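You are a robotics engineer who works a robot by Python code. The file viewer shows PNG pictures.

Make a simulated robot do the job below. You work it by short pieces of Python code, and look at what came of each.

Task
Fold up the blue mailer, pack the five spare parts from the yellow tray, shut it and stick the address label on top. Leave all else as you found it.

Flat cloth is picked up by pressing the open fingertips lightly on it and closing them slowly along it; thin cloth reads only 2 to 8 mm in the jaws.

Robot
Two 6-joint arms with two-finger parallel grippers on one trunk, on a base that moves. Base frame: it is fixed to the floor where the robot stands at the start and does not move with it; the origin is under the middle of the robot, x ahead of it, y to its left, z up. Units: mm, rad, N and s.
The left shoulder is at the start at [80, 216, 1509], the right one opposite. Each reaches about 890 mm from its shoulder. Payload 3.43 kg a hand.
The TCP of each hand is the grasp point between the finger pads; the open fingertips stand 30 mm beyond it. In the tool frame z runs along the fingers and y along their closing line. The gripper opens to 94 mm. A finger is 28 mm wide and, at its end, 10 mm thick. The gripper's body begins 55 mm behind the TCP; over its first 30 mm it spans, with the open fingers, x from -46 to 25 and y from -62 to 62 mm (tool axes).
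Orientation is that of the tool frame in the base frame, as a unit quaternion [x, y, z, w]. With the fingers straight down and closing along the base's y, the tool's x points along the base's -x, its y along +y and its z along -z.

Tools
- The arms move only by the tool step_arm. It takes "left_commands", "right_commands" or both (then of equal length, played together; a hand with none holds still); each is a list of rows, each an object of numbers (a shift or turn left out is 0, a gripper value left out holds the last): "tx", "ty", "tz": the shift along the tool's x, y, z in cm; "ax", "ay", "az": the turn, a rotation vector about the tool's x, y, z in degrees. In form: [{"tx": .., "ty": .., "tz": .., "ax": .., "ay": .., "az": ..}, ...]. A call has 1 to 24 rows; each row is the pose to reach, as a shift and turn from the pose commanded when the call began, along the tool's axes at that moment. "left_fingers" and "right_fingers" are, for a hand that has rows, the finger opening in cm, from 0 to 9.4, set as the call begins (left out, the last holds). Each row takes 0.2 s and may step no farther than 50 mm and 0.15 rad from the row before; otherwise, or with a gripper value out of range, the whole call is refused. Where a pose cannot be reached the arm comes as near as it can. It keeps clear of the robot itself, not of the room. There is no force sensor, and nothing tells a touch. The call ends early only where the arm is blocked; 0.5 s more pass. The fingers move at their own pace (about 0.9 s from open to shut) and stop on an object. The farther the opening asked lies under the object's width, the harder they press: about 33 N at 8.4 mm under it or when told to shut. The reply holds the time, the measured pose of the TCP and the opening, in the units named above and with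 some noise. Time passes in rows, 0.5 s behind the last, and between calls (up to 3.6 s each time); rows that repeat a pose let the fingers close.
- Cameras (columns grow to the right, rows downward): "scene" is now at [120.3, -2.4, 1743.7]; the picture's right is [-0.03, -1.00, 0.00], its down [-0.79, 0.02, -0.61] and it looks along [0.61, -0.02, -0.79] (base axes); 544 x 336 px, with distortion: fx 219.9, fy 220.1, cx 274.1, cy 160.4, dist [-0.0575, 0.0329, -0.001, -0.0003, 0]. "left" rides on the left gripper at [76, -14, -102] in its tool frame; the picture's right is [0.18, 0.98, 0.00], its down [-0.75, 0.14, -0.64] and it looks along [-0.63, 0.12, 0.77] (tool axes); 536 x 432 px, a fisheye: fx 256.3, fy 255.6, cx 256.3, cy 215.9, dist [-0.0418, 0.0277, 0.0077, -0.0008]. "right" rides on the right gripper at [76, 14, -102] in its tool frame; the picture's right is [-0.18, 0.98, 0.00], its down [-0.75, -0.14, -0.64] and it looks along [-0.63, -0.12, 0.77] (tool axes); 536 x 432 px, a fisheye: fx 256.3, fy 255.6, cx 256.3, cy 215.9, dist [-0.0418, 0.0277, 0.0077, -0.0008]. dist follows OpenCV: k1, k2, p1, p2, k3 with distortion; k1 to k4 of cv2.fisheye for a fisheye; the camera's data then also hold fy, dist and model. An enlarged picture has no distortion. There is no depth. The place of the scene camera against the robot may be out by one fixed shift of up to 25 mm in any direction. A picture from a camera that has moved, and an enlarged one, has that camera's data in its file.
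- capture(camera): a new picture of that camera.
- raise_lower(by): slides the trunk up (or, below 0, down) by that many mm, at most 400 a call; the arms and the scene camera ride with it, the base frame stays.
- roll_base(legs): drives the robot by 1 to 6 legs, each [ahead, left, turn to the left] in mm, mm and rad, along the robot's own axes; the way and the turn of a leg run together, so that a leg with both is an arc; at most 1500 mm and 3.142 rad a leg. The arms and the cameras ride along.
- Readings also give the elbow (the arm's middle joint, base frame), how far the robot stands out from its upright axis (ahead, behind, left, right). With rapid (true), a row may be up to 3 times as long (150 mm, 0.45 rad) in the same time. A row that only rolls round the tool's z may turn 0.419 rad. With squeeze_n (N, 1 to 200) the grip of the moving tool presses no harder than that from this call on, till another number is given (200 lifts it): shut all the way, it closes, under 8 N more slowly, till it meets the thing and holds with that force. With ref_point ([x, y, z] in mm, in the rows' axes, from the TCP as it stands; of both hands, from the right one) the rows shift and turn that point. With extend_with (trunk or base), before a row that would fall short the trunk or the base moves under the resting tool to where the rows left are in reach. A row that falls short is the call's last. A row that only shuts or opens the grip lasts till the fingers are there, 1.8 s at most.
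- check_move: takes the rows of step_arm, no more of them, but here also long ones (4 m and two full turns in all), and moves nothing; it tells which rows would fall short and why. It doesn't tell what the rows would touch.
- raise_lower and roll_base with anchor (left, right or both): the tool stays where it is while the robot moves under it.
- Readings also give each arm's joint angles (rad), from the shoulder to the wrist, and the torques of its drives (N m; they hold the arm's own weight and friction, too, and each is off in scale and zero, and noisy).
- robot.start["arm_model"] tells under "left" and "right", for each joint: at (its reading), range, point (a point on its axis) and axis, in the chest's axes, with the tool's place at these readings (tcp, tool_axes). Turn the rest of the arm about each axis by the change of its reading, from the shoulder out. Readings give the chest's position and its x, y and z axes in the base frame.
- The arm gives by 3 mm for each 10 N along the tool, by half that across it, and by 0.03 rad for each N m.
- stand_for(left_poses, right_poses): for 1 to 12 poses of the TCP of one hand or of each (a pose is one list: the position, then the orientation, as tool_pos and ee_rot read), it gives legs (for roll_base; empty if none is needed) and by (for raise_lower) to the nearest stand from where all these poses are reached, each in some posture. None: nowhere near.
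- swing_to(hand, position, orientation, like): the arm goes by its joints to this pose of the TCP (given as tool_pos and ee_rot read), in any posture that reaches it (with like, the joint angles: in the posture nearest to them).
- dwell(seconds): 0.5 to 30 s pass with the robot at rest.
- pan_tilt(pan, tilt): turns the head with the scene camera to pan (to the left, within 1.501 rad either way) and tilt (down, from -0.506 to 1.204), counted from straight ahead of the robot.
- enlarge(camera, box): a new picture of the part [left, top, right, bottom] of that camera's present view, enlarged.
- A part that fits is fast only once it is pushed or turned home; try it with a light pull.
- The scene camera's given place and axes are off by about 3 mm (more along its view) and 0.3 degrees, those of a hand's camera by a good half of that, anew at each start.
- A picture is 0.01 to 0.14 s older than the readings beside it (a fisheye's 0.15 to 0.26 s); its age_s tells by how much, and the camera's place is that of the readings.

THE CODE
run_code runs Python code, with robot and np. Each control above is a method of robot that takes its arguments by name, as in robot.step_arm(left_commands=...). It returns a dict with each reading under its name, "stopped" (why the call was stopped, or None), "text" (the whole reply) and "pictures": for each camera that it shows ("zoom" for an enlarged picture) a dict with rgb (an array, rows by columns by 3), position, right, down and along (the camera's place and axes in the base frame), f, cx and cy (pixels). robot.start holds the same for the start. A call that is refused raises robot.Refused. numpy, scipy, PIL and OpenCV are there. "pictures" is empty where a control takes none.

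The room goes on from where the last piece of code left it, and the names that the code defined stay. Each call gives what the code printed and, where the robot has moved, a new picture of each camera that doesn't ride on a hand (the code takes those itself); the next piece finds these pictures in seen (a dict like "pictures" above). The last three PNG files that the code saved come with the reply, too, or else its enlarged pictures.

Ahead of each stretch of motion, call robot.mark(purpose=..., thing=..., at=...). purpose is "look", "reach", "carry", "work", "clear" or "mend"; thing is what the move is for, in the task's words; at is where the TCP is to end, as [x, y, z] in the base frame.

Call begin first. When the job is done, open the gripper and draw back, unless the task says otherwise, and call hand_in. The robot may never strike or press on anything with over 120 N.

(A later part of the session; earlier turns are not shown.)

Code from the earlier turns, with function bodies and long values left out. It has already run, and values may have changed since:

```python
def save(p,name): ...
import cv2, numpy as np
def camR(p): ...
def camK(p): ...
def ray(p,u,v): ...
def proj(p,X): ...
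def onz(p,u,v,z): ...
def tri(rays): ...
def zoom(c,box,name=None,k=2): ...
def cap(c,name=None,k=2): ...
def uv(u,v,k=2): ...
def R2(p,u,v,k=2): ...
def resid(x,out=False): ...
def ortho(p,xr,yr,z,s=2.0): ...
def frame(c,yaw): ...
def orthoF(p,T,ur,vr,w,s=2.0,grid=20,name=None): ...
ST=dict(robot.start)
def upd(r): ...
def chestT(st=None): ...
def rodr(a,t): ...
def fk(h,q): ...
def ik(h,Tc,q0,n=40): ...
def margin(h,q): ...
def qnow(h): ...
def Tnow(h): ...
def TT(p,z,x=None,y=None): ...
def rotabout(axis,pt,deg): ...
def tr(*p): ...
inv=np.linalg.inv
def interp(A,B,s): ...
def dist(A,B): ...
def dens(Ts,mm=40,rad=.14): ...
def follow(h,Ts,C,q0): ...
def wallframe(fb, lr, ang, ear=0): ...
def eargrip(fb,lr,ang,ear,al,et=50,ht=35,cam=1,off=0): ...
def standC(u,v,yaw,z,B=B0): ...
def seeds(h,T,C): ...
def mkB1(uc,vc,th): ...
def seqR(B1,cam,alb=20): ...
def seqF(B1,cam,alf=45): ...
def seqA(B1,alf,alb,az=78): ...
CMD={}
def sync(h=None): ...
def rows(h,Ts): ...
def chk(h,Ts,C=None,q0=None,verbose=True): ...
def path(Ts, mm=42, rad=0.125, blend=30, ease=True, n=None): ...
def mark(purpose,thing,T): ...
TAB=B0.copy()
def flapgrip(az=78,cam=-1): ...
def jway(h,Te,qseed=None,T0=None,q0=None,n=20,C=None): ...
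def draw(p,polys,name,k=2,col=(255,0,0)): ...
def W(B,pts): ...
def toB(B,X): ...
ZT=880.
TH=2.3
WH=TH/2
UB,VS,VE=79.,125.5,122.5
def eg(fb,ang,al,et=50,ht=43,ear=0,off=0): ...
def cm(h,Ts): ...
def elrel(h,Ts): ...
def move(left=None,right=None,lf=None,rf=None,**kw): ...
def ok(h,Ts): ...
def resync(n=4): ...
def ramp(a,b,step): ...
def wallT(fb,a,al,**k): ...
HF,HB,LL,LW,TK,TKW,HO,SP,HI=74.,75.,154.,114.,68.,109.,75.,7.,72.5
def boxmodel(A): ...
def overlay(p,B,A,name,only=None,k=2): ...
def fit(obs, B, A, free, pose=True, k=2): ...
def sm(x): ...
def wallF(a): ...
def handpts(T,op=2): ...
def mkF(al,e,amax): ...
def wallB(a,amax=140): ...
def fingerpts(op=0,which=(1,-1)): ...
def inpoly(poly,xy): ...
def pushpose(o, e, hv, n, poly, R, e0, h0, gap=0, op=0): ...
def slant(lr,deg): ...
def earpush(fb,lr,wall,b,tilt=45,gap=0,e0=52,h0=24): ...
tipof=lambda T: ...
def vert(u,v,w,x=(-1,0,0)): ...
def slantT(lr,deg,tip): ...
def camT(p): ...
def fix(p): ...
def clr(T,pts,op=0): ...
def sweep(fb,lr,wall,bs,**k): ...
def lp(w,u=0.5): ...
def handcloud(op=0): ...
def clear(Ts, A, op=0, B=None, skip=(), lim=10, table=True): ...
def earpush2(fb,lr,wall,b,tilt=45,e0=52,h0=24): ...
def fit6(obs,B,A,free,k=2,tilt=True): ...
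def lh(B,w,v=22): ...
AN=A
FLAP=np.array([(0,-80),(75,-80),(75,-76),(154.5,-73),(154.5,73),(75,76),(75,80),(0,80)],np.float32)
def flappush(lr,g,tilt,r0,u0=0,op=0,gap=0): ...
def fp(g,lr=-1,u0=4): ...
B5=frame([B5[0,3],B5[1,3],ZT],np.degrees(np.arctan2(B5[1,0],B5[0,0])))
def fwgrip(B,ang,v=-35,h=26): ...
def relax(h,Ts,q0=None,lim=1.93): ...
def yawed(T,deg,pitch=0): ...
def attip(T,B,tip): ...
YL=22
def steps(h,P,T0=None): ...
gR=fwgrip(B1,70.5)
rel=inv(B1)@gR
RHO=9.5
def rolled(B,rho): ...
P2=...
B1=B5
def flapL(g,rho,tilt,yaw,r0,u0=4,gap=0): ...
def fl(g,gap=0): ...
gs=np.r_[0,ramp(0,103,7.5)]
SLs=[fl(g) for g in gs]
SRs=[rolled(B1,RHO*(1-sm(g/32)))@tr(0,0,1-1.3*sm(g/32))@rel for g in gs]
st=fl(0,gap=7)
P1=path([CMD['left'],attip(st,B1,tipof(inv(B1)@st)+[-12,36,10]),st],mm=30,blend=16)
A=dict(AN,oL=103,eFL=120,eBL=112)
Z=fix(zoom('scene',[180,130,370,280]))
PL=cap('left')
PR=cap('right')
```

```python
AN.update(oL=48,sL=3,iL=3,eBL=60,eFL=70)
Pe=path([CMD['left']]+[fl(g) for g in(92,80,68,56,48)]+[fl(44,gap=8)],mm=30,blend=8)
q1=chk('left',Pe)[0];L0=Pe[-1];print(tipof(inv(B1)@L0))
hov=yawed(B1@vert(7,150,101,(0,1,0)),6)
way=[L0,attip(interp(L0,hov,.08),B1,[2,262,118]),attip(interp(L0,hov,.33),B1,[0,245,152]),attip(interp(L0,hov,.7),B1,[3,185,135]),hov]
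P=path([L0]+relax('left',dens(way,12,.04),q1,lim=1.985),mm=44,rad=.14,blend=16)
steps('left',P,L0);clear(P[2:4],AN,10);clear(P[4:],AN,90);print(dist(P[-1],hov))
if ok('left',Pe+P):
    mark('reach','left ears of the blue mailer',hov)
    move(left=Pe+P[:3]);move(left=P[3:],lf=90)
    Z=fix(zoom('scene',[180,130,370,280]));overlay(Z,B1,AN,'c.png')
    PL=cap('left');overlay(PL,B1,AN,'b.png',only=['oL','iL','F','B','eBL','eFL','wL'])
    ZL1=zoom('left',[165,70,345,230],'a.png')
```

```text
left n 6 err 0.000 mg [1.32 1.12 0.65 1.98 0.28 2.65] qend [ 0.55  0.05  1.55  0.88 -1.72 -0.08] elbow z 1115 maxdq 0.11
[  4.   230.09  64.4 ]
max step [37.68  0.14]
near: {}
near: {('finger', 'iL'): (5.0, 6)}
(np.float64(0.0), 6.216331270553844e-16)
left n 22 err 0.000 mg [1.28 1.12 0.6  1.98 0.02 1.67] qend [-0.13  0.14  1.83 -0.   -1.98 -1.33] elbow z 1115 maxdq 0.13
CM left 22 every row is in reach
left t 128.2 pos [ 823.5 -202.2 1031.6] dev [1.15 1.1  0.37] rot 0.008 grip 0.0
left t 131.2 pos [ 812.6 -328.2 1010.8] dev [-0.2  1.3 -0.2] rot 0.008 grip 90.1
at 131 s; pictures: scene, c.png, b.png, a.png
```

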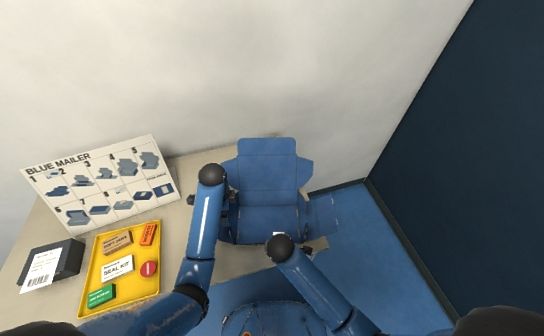

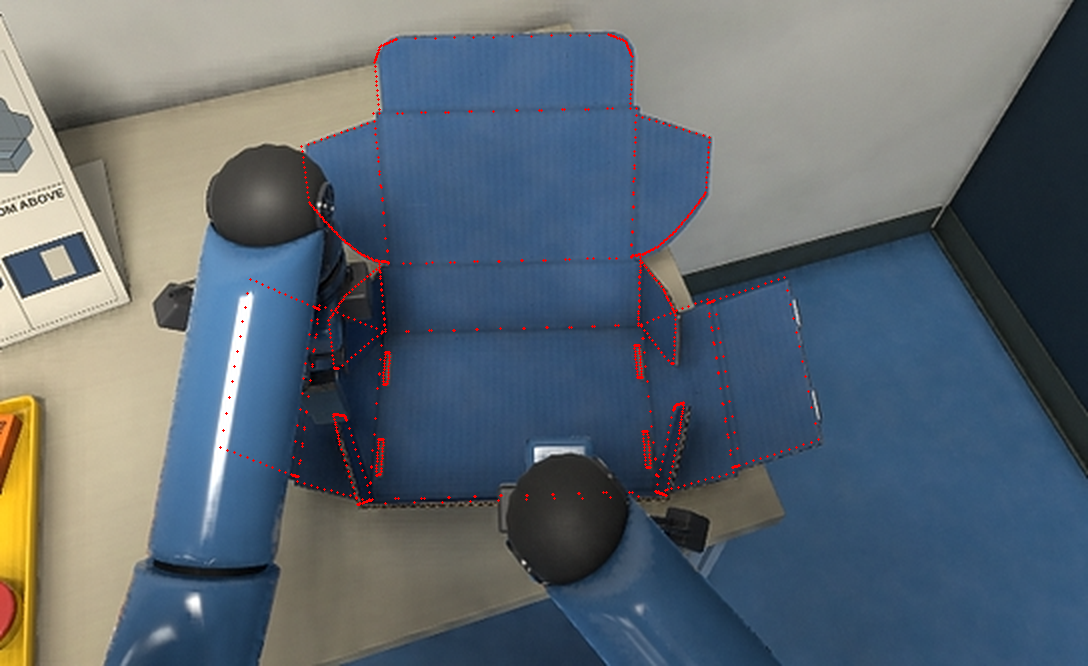

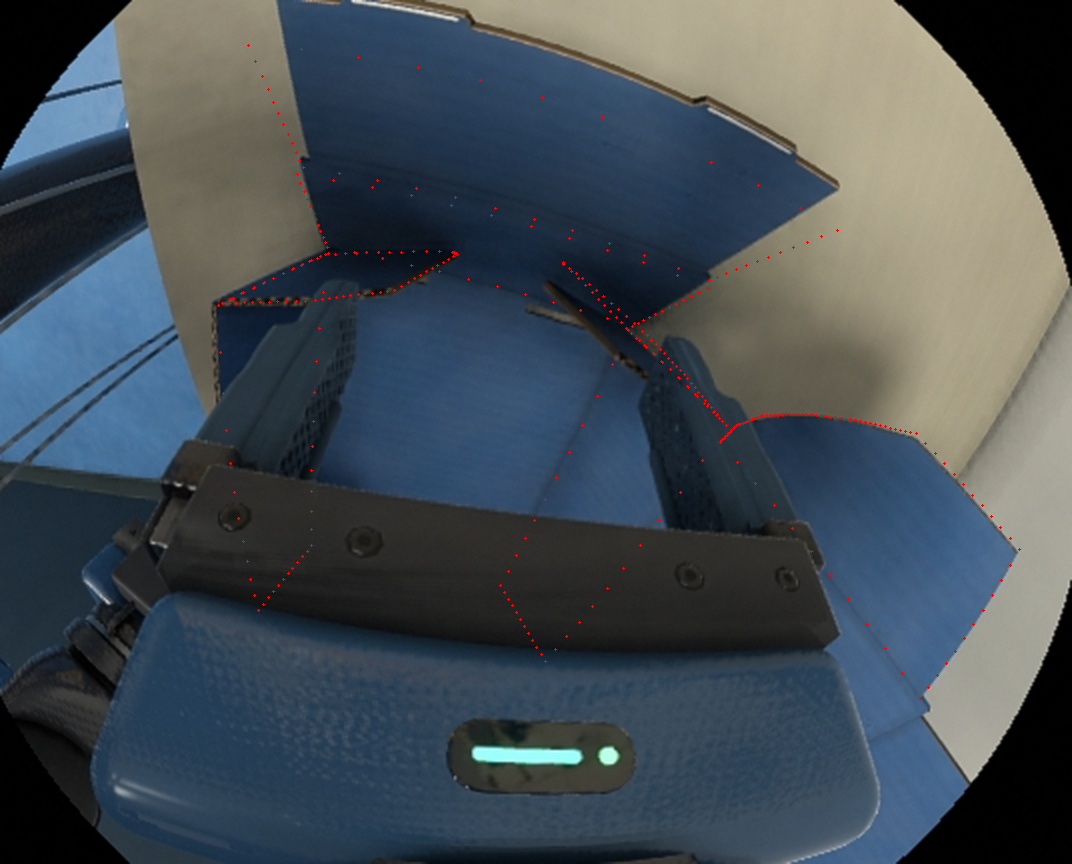

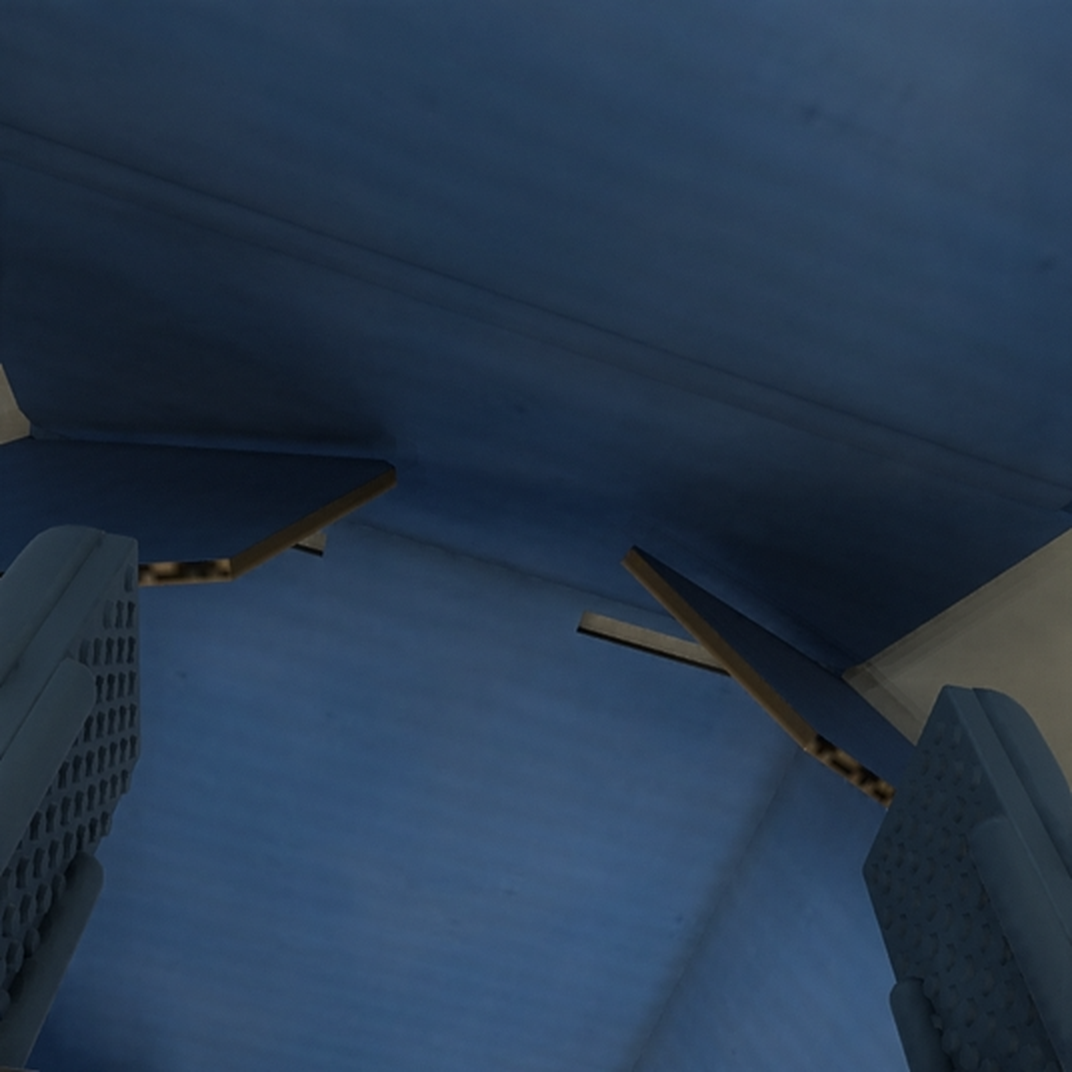

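```python
B2,A=fit([(ZL1,'eFL',2,395,472),(ZL1,'eFL',3,231,570),(ZL1,'eBL',2,629,554),(ZL1,'eBL',3,811,742),(ZL1,'slotLB',0,578,627),(ZL1,'slotLF',0,322,553),(PL,'F',2,214,303),(PL,'oL',1,302,157),(PL,'oL',2,711,275),(PL,'iL',2,838,186),(PL,'wL',6,1017,551),(PL,'wL',5,917,436),
 (Z,'lid',1,640,107),(Z,'lid',2,377,113),(Z,'base',3,647,324),(Z,'iR',1,820,440),(Z,'iR',2,791,283),(Z,'F',2,361,505),(Z,'B',1,643,259),(Z,'B',2,383,262)],B1,AN,['F','B','eFL','eBL','lid','oL','iL','oR'])
m=boxmodel(A)
for n in('eFL','eBL'): print(n,m[n].round(1).tolist())
def cpt(fb,a,b,e,lr=1):
    h=69-(e-49)*12/25.5;o,ev,hv,n=wallframe(fb,lr,a,b);return o+ev*e+hv*h+[0,0,.3]
def dpose(A0,s,pre,ef=62,eb=65,aend=(88.5,87),bend=90,B=None):
    pf=cpt(-1,A0['F']+(aend[0]-A0['F'])*s,A0['eFL']+(bend-A0['eFL'])*min(1,s*1.4),ef)
    pb=cpt(1,A0['B']+(aend[1]-A0['B'])*s,A0['eBL']+(bend-A0['eBL'])*min(1,s*1.4),eb)
    c=(pf+pb)/2;d=pb-pf;op=np.hypot(d[0],d[2])-16
    y=np.array([d[0],d[1]*.5,d[2]*.8]);y/=np.linalg.norm(y)
    z=np.array([0,0,-1.]);z-=y*(z@y);z/=np.linalg.norm(z)
    return (B1 if B is None else B)@TT(c-30*z+z*pre,z,y=y),op
for s in np.linspace(0,1,6):
    T,op=dpose(A,s,0);print(round(s,1),tipof(inv(B1)@T),op,(inv(B1)@T)[:3,0],(inv(B1)@T)[:3,2])
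```

```text
shift [-0.41 -1.57 -0.37] {'F': np.float64(69.4), 'B': np.float64(60.5), 'eFL': np.float64(69.3), 'eBL': np.float64(67.9), 'lid': np.float64(1.3), 'oL': np.float64(41.7), 'iL': np.float64(2.9), 'oR': np.float64(38.4)} res [0.5 0.9 0.4 0.7 1.8 1.6 1.9 2.  0.8 0.9 1.1 1.9 1.2 0.9 4.  3.1 2.5 2.1 0.5 2.3]
eFL [[-79.9, 122.5, 3.5], [-18.6, 147.3, 26.6], [-16.1, 148.9, 31.8], [-33.9, 148.9, 79.1], [-60.4, 139.8, 81.9], [-104.4, 122.5, 68.5]]
eBL [[80.2, 122.5, 3.3], [23.8, 148.9, 35.3], [22.1, 150.6, 40.8], [47.0, 150.6, 84.7], [73.5, 141.0, 83.6], [114.5, 122.5, 63.8]]
0.0 [  4.98 145.71  82.67] 87.84326785074983 [-0.01  1.    0.  ] [ 0.03  0.   -1.  ]
0.2 [  3.68 139.4   81.06] 71.13370965220614 [-0.01  1.    0.  ] [ 0.04  0.   -1.  ]
0.4 [  2.41 132.91  78.42] 55.889182263092806 [-0.01  1.    0.  ] [ 0.04  0.   -1.  ]
0.6 [  1.25 126.3   74.92] 42.38078047778705 [-0.  1.  0.] [ 0.04  0.   -1.  ]
0.8 [  0.22 122.5   70.74] 30.69970256277621 [0. 1. 0.] [ 0.03 -0.   -1.  ]
1.0 [ -0.68 122.5   66.09] 19.974804126468527 [0. 1. 0.] [ 0.01 -0.   -1.  ]
at 131 s; pictures: none, as the robot has not moved
```

```python
B1=B2;AN=A;A0=dict(A)
INNER=np.array([(0,-76),(72.5,-73),(72.5,73),(0,76)],np.float32)
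def pushref(o,e,hv,n,poly,R,e0,h0,op,side,gap=0,th=WH):
    ref=np.array([0,side*(op/2+5),30.])
    F=(fingerpts(op,(side,))-ref)@R.T
    c=np.stack([F@e+e0,F@hv+h0],1);m=inpoly(poly,c)
    d=(F[m]@n).max()+th+gap
    T=np.eye(4);T[:3,:3]=R;T[:3,3]=o+e*e0+hv*h0-n*d-R@ref;return T
def dirs(lr,a):
    a=np.radians(a);return np.array([0,lr*np.cos(a),np.sin(a)]),np.array([0,-lr*np.sin(a),np.cos(a)])
def sidepush(lr,g,phi,tilt,r0,op,u0=0,gap=0,yaw=0,sp=None):
    # hinges lie in the inner face; r0 is counted from the inner wall's hinge
    s=min(88,.55*phi) if sp is None else sp
    o=np.array([0,lr*VS,TH])+dirs(lr,g)[0]*HO+dirs(lr,g+s)[0]*SP
    e,n=dirs(lr,g+phi)
    return B1@pushref(o,e,np.array([1.,0,0]),n,INNER,rodr([0,0,1],np.radians(yaw))@slant(lr,tilt),r0,u0,op,-lr,gap,th=TH)
OP=62
def tips(T,op): 
    D=inv(B1)@T;return [(D@[0,s*op/2,30,1])[1:3].round().tolist() for s in(1,-1)]
def up1(g,gap=0): return sidepush(-1,g,0,46-20*sm((g-38)/45),56-14*sm((g-38)/45),OP,gap=gap)
T0,op0=dpose(A0,0,3.5)
PL0=[dpose(A0,0,-10)[0],dpose(A0,0,-3)[0],dpose(A0,0,1.5)[0],T0]
R0=CMD['right'];st=up1(38,gap=8);print(tips(st,OP))
R1=R0@tr(0,0,-72)
way=[R0,R1,attip(interp(R1,st,.4),B1,[-75,-170,120]),attip(interp(R1,st,.75),B1,[-25,-285,135]),attip(st,B1,tipof(inv(B1)@st)+[0,-32,32]),st]
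P=path([R0]+relax('right',dens(way,12,.04),lim=1.97),mm=44,rad=.14,blend=18)
steps('right',P);clear(P[2:],AN,OP);print(dist(P[-1],st))
Pu=[up1(g) for g in ramp(38,82,8)]
print([tips(T,OP) for T in Pu])
good=ok('right',P+Pu)
```

```text
[[-248.0, 70.0], [-291.0, 26.0]]
max step [41.91  0.13]
near: {('finger', 'iR'): (8.6, 15)}
(np.float64(0.0), 2.4718659528209217e-16)
[[[-236.0, 86.0], [-280.0, 41.0]], [[-223.0, 97.0], [-268.0, 55.0]], [[-208.0, 106.0], [-257.0, 68.0]], [[-193.0, 113.0], [-245.0, 78.0]], [[-179.0, 117.0], [-233.0, 86.0]], [[-162.0, 120.0], [-217.0, 93.0]], [[-154.0, 122.0], [-210.0, 95.0]]]
right n 25 err 0.000 mg [1.1  0.94 0.36 2.12 0.04 2.13] qend [ 0.15  0.11  1.82  0.49 -1.96  0.04] elbow z 1114 maxdq 0.17
CM right 13 every row is in reach
at 131 s; pictures: scene
```

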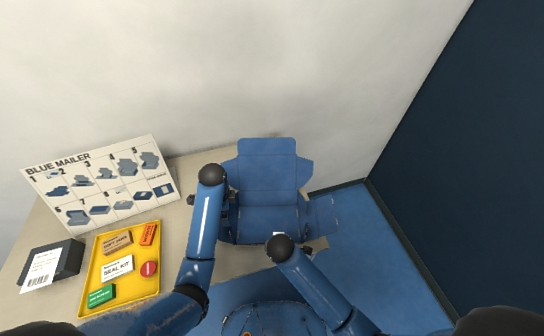

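```python
def roll(phi,lr=-1,op=OP,g=90.5,u0=0): 
    return sidepush(lr,g,phi,24-4*sm(phi/70)-20*sm((phi-95)/45),42+4*sm(phi/60)+16*sm((phi-95)/45),op,u0=u0)
phis=np.arange(0,141,10)
Pr=[roll(p) for p in phis]
print([(int(p),tips(T,OP)) for p,T in zip(phis,Pr)])
q=chk('right',P+Pu)[0];chk('right',dens([Pu[-1]]+Pr),q0=q)
for p,T in list(zip(phis,Pr))[::2]:
    s_=min(88,.55*p);clear([T],dict(AN,F=88,B=87,oR=90,sR=s_,iR=p-s_,eBR=90,eFR=90),OP,lim=6)
if good:
    mark('work','left ears of the blue mailer',T0)
    move(left=PL0,lf=op0)
    mark('reach','right side wall of the blue mailer',st)
    move(right=[CMD['right']],rf=34)
    move(right=P[:3]);move(right=P[3:],rf=OP)
    Z=fix(zoom('scene',[180,130,370,280]));overlay(Z,B1,AN,'c.png')
    PL=cap('left');overlay(PL,B1,AN,'b.png',only=['oL','iL','F','B','eBL','eFL','wL'])
```

```text
[(0, [[-136.0, 124.0], [-192.0, 99.0]]), (10, [[-127.0, 125.0], [-184.0, 100.0]]), (20, [[-119.0, 125.0], [-175.0, 100.0]]), (30, [[-110.0, 123.0], [-167.0, 99.0]]), (40, [[-101.0, 119.0], [-159.0, 96.0]]), (50, [[-93.0, 114.0], [-151.0, 92.0]]), (60, [[-87.0, 107.0], [-145.0, 85.0]]), (70, [[-83.0, 99.0], [-141.0, 77.0]]), (80, [[-80.0, 91.0], [-138.0, 70.0]]), (90, [[-78.0, 84.0], [-136.0, 63.0]]), (100, [[-77.0, 76.0], [-136.0, 55.0]]), (110, [[-75.0, 67.0], [-135.0, 51.0]]), (120, [[-73.0, 56.0], [-134.0, 47.0]]), (130, [[-74.0, 45.0], [-136.0, 42.0]]), (140, [[-79.0, 35.0], [-141.0, 35.0]])]
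right n 25 err 0.000 mg [1.1  0.94 0.36 2.12 0.04 2.13] qend [ 0.15  0.11  1.82  0.49 -1.96  0.04] elbow z 1114 maxdq 0.17
right n 15 err 0.000 mg [1.57 1.24 0.71 2.41 0.05 2.7 ] qend [-0.3   0.13  1.64 -0.   -1.77  0.3 ] elbow z 1120 maxdq 0.12
near: {('finger', 'iR'): (1.2, 0)}
near: {('finger', 'iR'): (1.6, 0)}
near: {('finger', 'iR'): (2.0, 0)}
near: {('finger', 'iR'): (2.5, 0)}
near: {('finger', 'iR'): (2.9, 0)}
near: {('finger', 'iR'): (3.1, 0)}
near: {('finger', 'iR'): (3.1, 0)}
near: {('finger', 'iR'): (3.0, 0)}
left t 132.2 pos [ 810.  -333.7  992. ] dev [0.4  1.26 2.84] rot 0.003 grip 87.5
right t 133.8 pos [ 679.  -494.6  934.9] dev [0.32 0.45 0.26] rot 0.007 grip 33.8
right t 135.0 pos [ 658.5 -520.8 1008. ] dev [-0.64 -0.09  0.23] rot 0.004 grip 33.8
right t 138.4 pos [ 731.7 -764.5  950.9] dev [-0.61  0.48  1.97] rot 0.005 grip 61.8
at 138 s; pictures: scene, c.png, b.png
```

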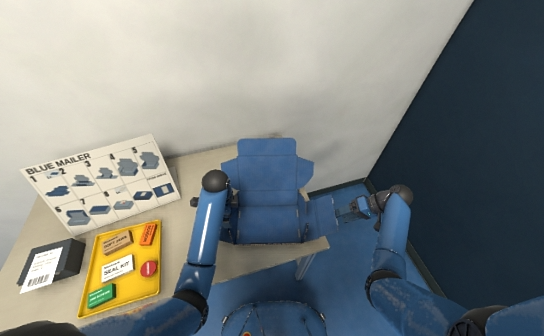

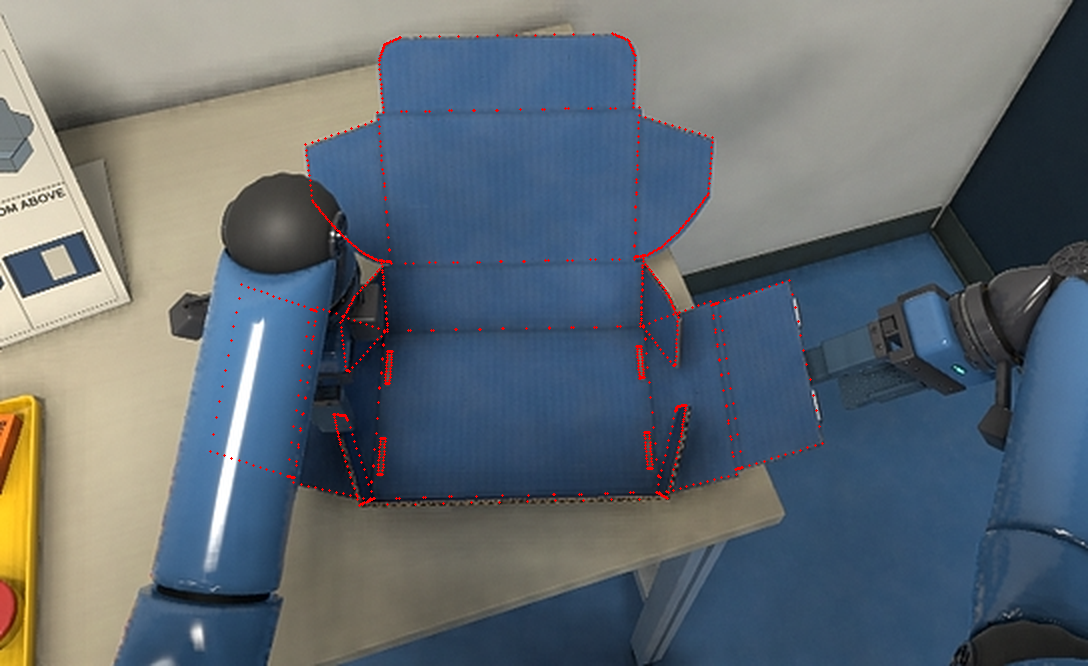

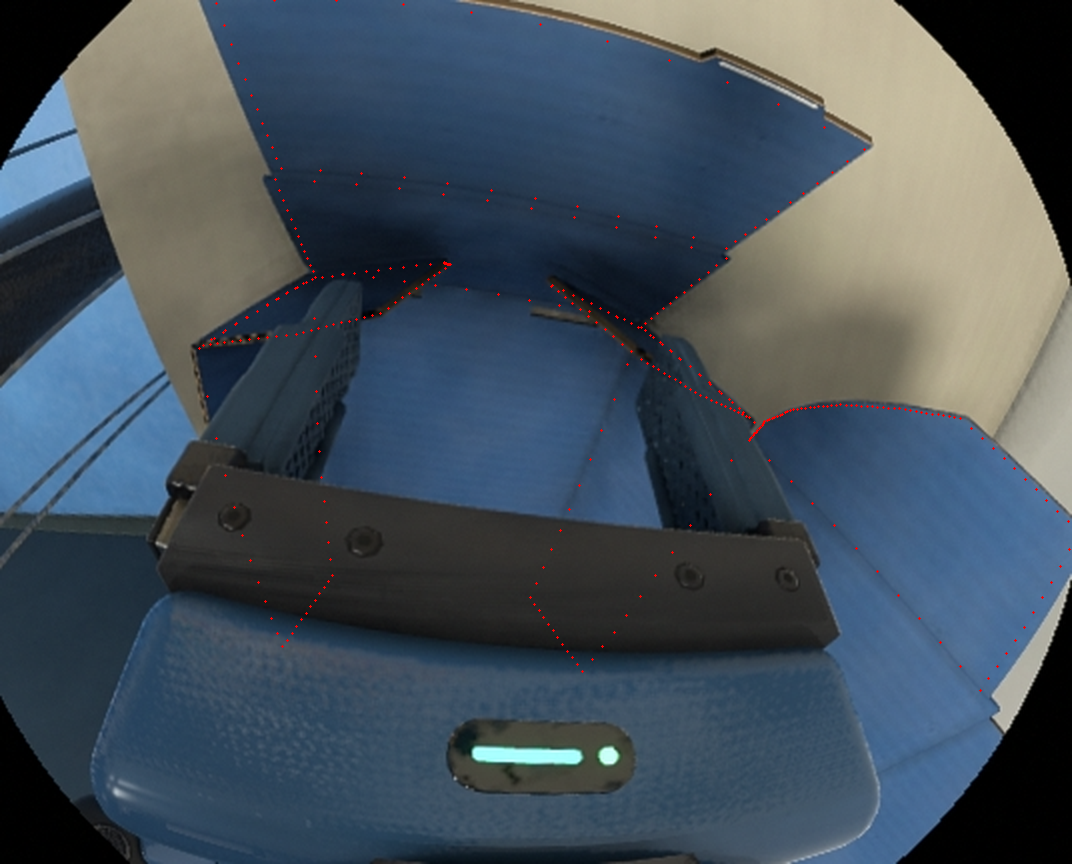

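```python
mark('work','right side wall of the blue mailer',Pu[-1])
move(right=Pu)
Z=fix(zoom('scene',[180,130,370,280]));overlay(Z,B1,dict(AN,oR=82,eBR=86,eFR=86),'a.png')
print(ST['left_tool_pos'])
```

```text
right t 140.3 pos [ 748.3 -670.  1016.4] dev [-0.07  0.4   1.11] rot 0.002 grip 61.8
[811.4, -335.4, 993.2]
at 140 s; pictures: scene, a.png
```

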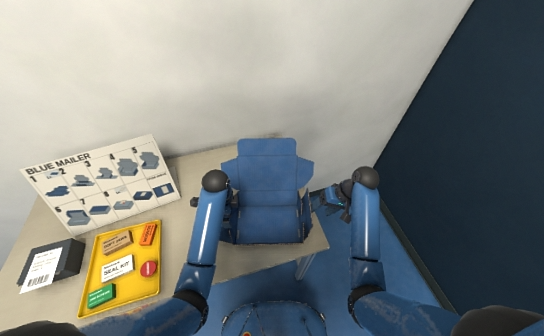

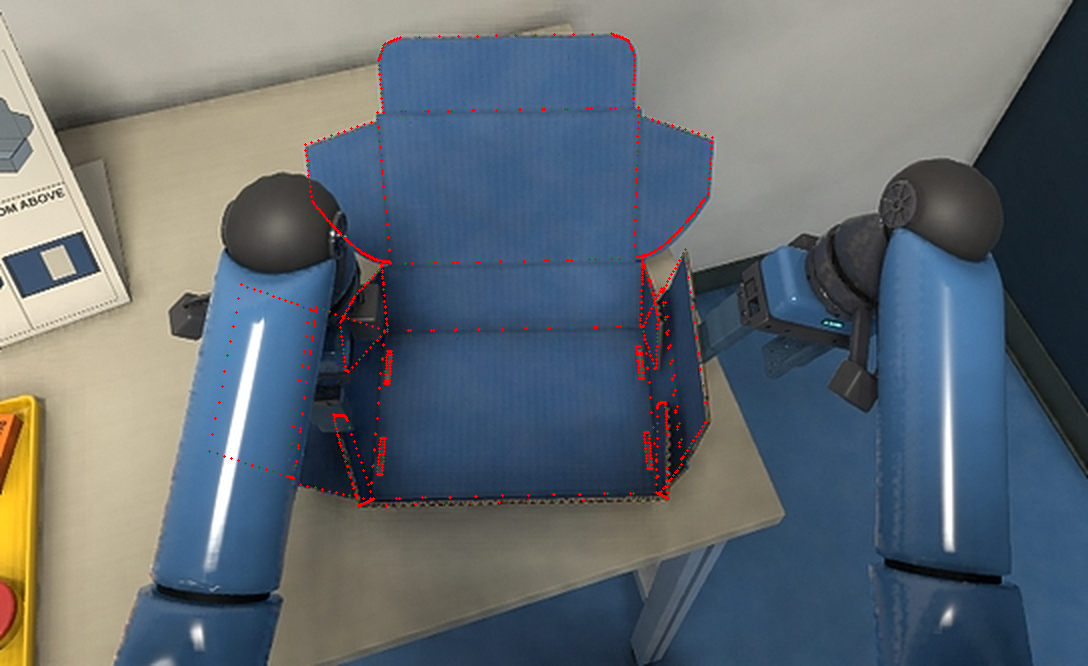

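```python
mark('work','left ears of the blue mailer',dpose(A0,1,4)[0])
sp=0
for s_,pre in((.2,4.0),(.4,4.8),(.6,5.4),(.8,5.8),(1.0,4.2)):
    T,op=dpose(A0,s_,pre);C0=CMD['left']
    move(left=[interp(C0,T,.15),interp(C0,T,.55),T],lf=op+.7)
    print(round(op,1),tipof(inv(B1)@Tnow('left')),tipof(inv(B1)@dpose(A0,s_,0)[0]))
A=dict(AN,F=88.5,B=87,eBL=90,eFL=90,oR=82,eBR=89,eFR=89)
Z=fix(zoom('scene',[180,130,370,280]));overlay(Z,B1,A,'c.png')
PL=cap('left');overlay(PL,B1,A,'b.png',only=['oL','F','B','eBL','eFL','wL'])
PR=cap('right');overlay(PR,B1,A,'a.png',only=['oR','F','iR','wR','eFR'])
```

```text
left t 141.4 pos [ 808.1 -339.4  989.5] dev [1.05 1.52 2.46] rot 0.003 grip 71.0
71.1 [  4.66 141.    79.52] [  3.68 139.4   81.06]
left t 142.3 pos [ 807.9 -346.2  987.2] dev [3.27 0.89 3.6 ] rot 0.009 grip 56.0
55.9 [  5.89 134.34  77.24] [  2.41 132.91  78.42]
left t 143.3 pos [ 802.9 -351.7  983.5] dev [0.47 1.72 4.  ] rot 0.007 grip 42.1
42.4 [  1.78 128.23  73.53] [  1.25 126.3   74.92]
left t 144.2 pos [ 802.2 -356.4  982. ] dev [1.15 0.63 7.07] rot 0.009 grip 29.7
30.7 [  1.68 123.25  72.02] [  0.22 122.5   70.74]
left t 145.1 pos [ 801.1 -357.   976.7] dev [ 0.36 -0.02  4.81] rot 0.007 grip 19.6
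20.0 [ -0.12 122.62  66.7 ] [ -0.68 122.5   66.09]
at 145 s; pictures: scene, c.png, b.png, a.png
```

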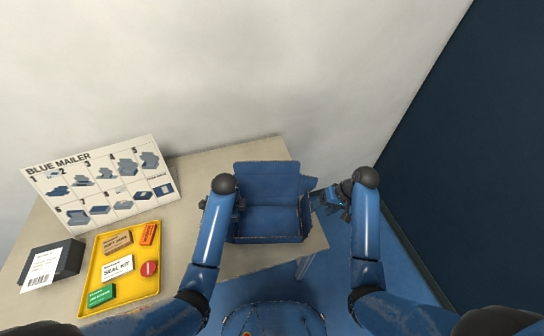

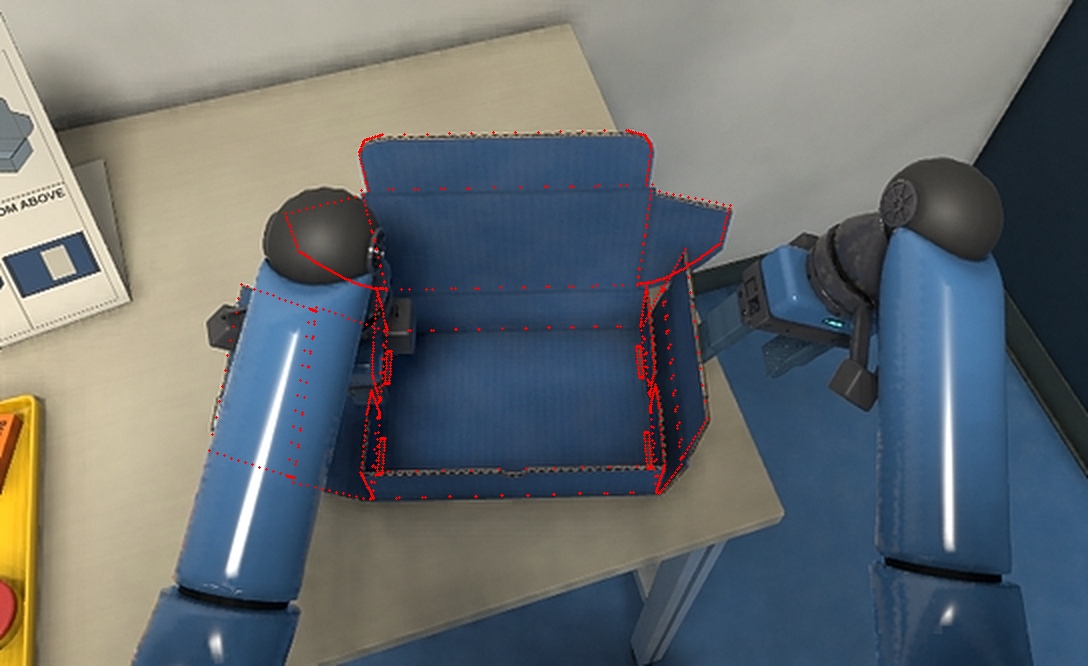

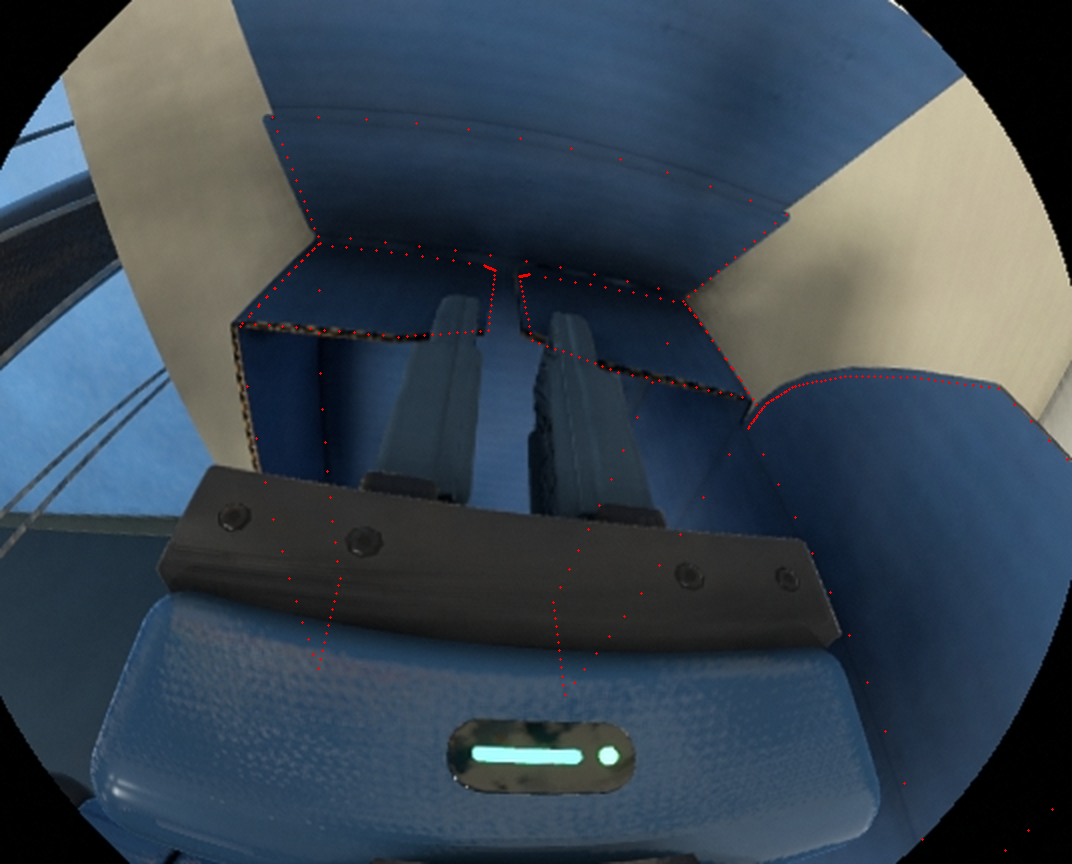

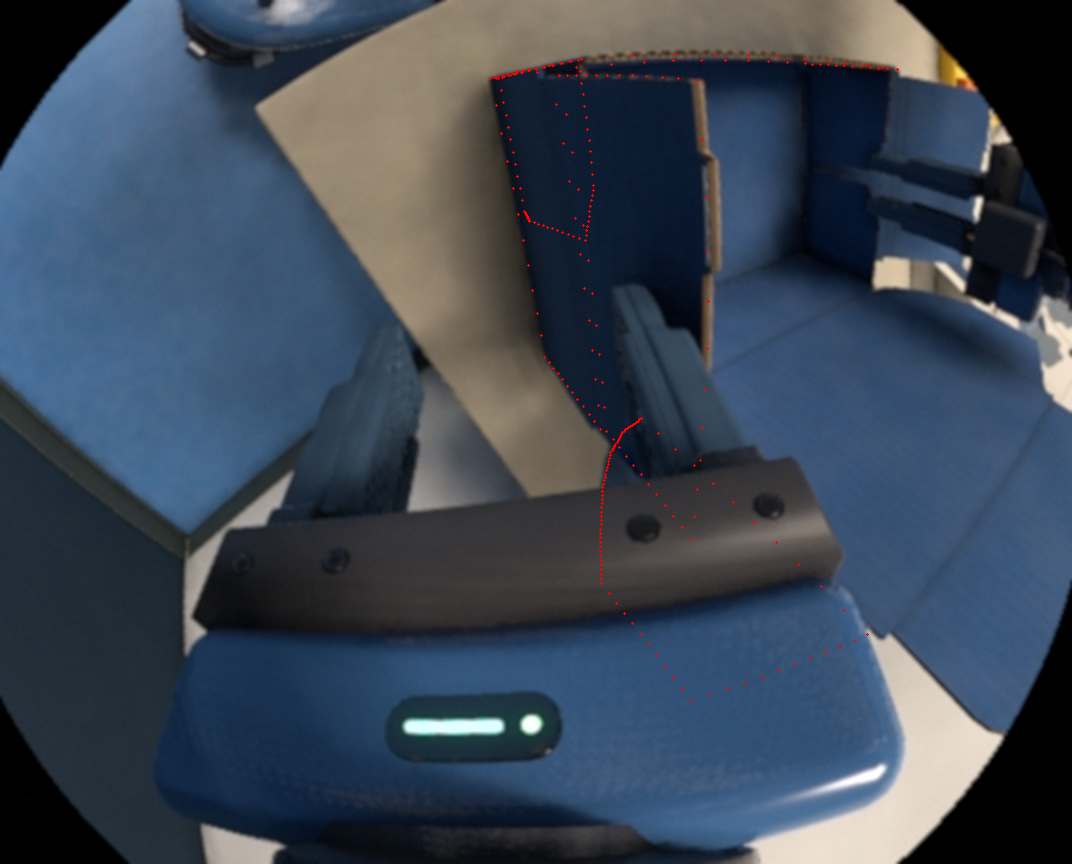

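```python
AN=dict(A,B=88,lid=0)
P=path([CMD['right'],sidepush(-1,86,0,25,42,OP)]+[roll(p) for p in range(0,71,10)],mm=12,blend=4)
if ok('right',P):
    mark('work','right inner wall of the blue mailer',roll(140))
    move(right=P)
    A=dict(AN,oR=90.5,sR=39,iR=31,eBR=90,eFR=90)
    Z=fix(zoom('scene',[205,160,335,260]));overlay(Z,B1,A,'c.png')
    PR=cap('right');overlay(PR,B1,A,'a.png',only=['oR','F','iR','sR'])
    print(ST['left_tool_pos'])
```

```text
right n 8 err 0.000 mg [1.74 1.25 0.72 2.39 0.05 2.8 ] qend [-0.09  0.1   1.8   0.36 -1.84  0.21] elbow z 1122 maxdq 0.04
CM right 8 every row is in reach
right t 147.0 pos [ 760.5 -598.1  997.2] dev [-0.15  0.02  1.02] rot 0.004 grip 61.7
[801.5, -357.7, 976.4]
at 147 s; pictures: scene, c.png, a.png
```

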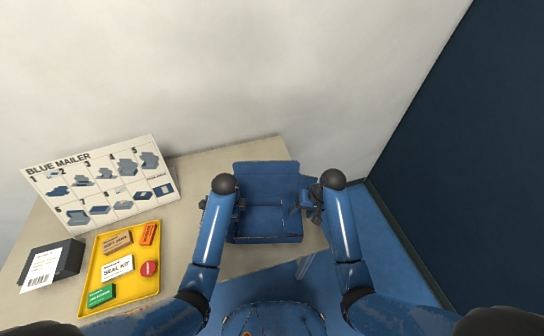

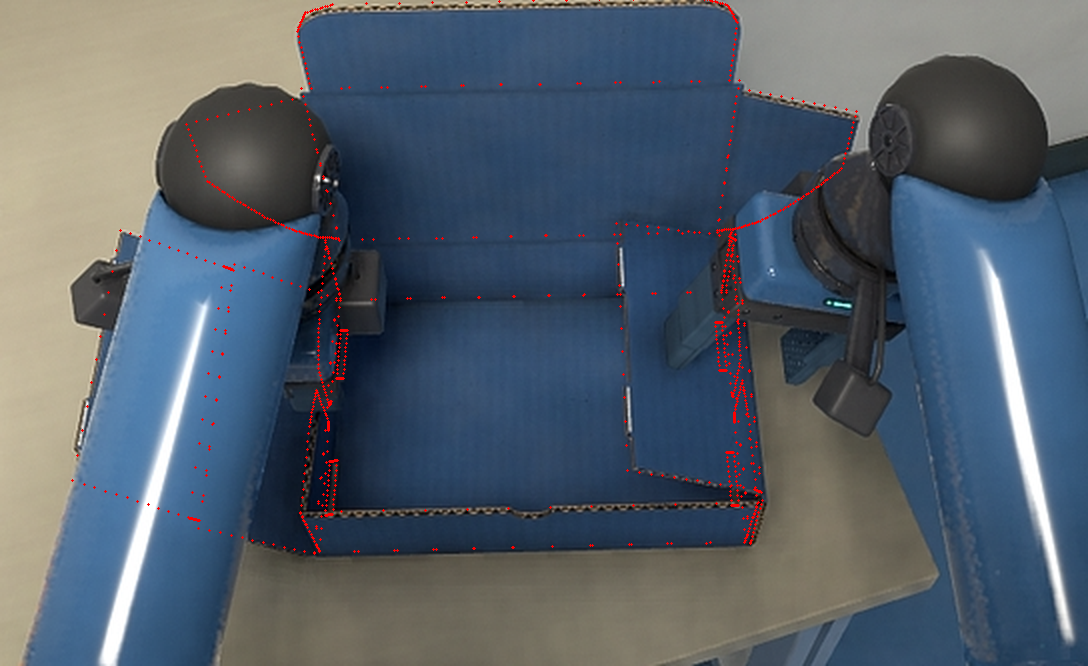

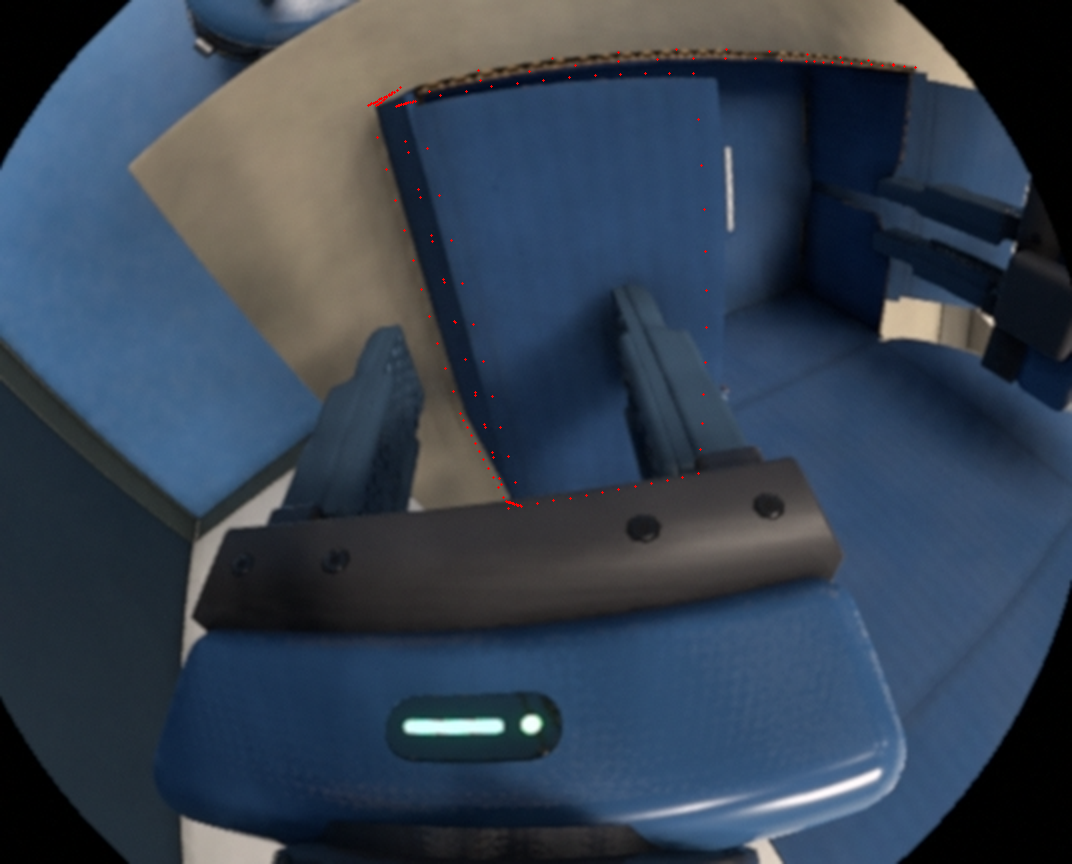

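```python
P=path([CMD['right']]+[roll(p) for p in (80,90,100,110,120,128,135)],mm=11,blend=4)
def strad(lr,vin,op,w,u=0,tilt=0):  # inner pad at |v|=vin
    return B1@slantT(lr,tilt,[u,lr*(vin+op/2),w])
if ok('right',P):
    move(right=P);print(tips(Tnow('right'),OP))
    A=dict(AN,oR=90.5,sR=74,iR=61,eBR=90,eFR=90)
    Z=fix(zoom('scene',[205,160,335,260]));overlay(Z,B1,A,'c.png')
    PR=cap('right');overlay(PR,B1,A,'a.png',only=['oR','F','iR','sR','slotRF','slotRB'])
    print(ST['left_tool_pos'])
```

```text
right n 6 err 0.000 mg [1.57 1.25 0.78 2.5  0.18 2.7 ] qend [-0.3   0.13  1.65  0.01 -1.78  0.31] elbow z 1120 maxdq 0.12
CM right 6 every row is in reach
right t 148.5 pos [ 763.5 -581.7  951.4] dev [0.38 1.84 2.38] rot 0.003 grip 61.8
[[-74.0, 42.0], [-136.0, 41.0]]
[801.6, -356.2, 976.7]
at 149 s; pictures: scene, c.png, a.png
```

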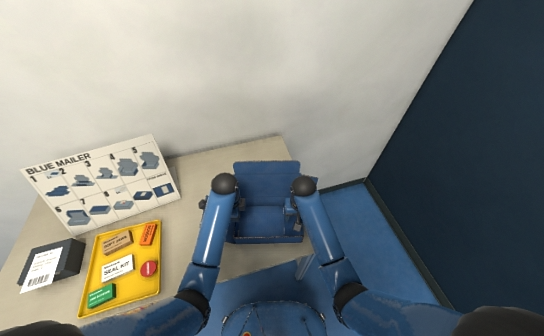

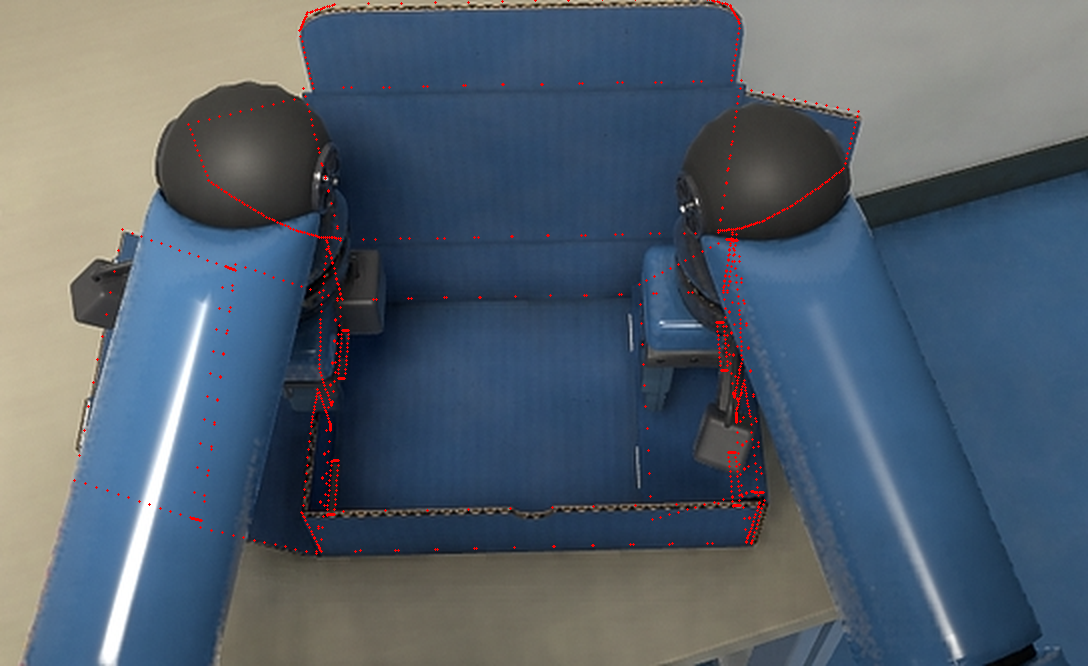

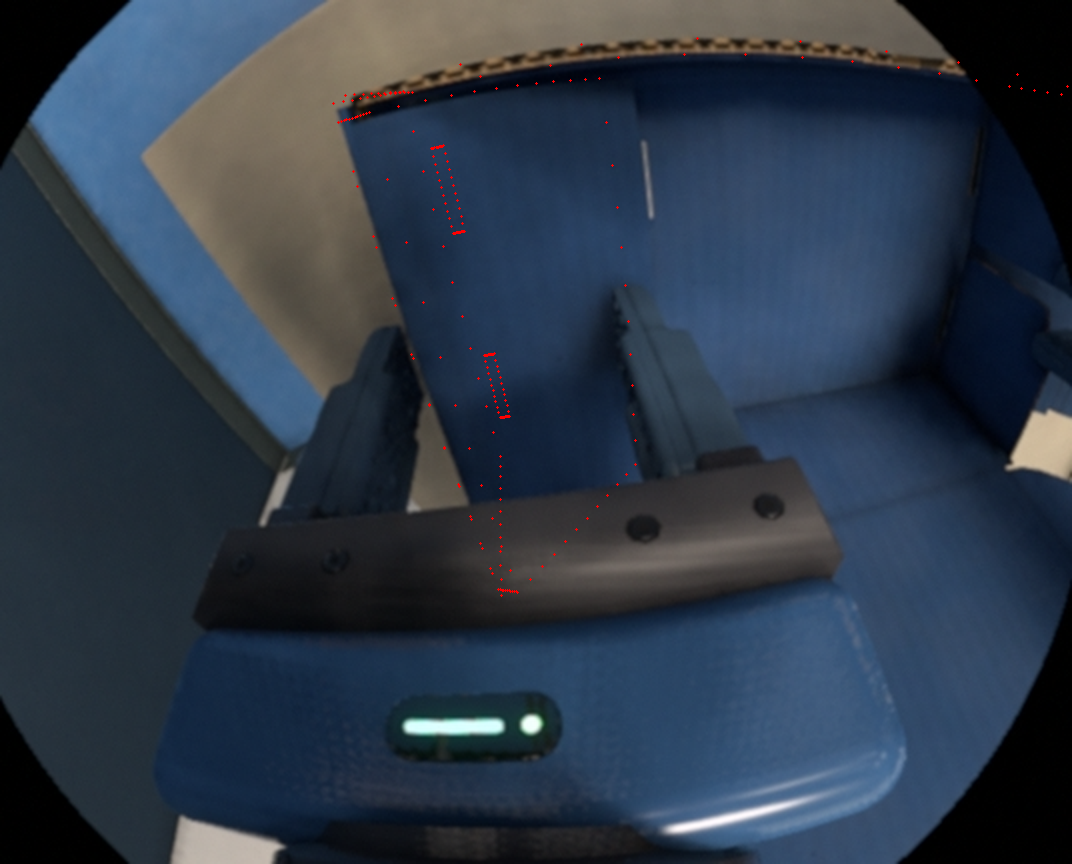

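```python
C0=CMD['right'];T=strad(-1,85.5,46,27);move(right=[interp(C0,T,.2),interp(C0,T,.65),T],rf=46,squeeze_n=15)
C0=CMD['right'];T=strad(-1,101.5,30,19);move(right=[interp(C0,T,.2),interp(C0,T,.65),T],rf=30)
print(tips(Tnow('right'),ST['right_grip_width']))
A=dict(AN,oR=90,sR=85,iR=81,eBR=90,eFR=90)
Z=fix(zoom('scene',[255,185,320,255]));overlay(Z,B1,A,'c.png',only=['iR','slotRF','slotRB','F'])
PR=cap('right');overlay(PR,B1,A,'a.png',only=['oR','F','iR','sR','slotRF','slotRB'])
zoom('right',[170,30,310,190],'b.png')
```

```text
right t 149.6 pos [ 763.3 -583.7  937.8] dev [0.4  1.16 0.8 ] rot 0.005 grip 47.3
right t 150.6 pos [ 760.9 -589.6  931.8] dev [-0.66  3.15  2.8 ] rot 0.005 grip 30.6
[[-98.0, 22.0], [-129.0, 22.0]]
at 151 s; pictures: scene, c.png, a.png, b.png
```

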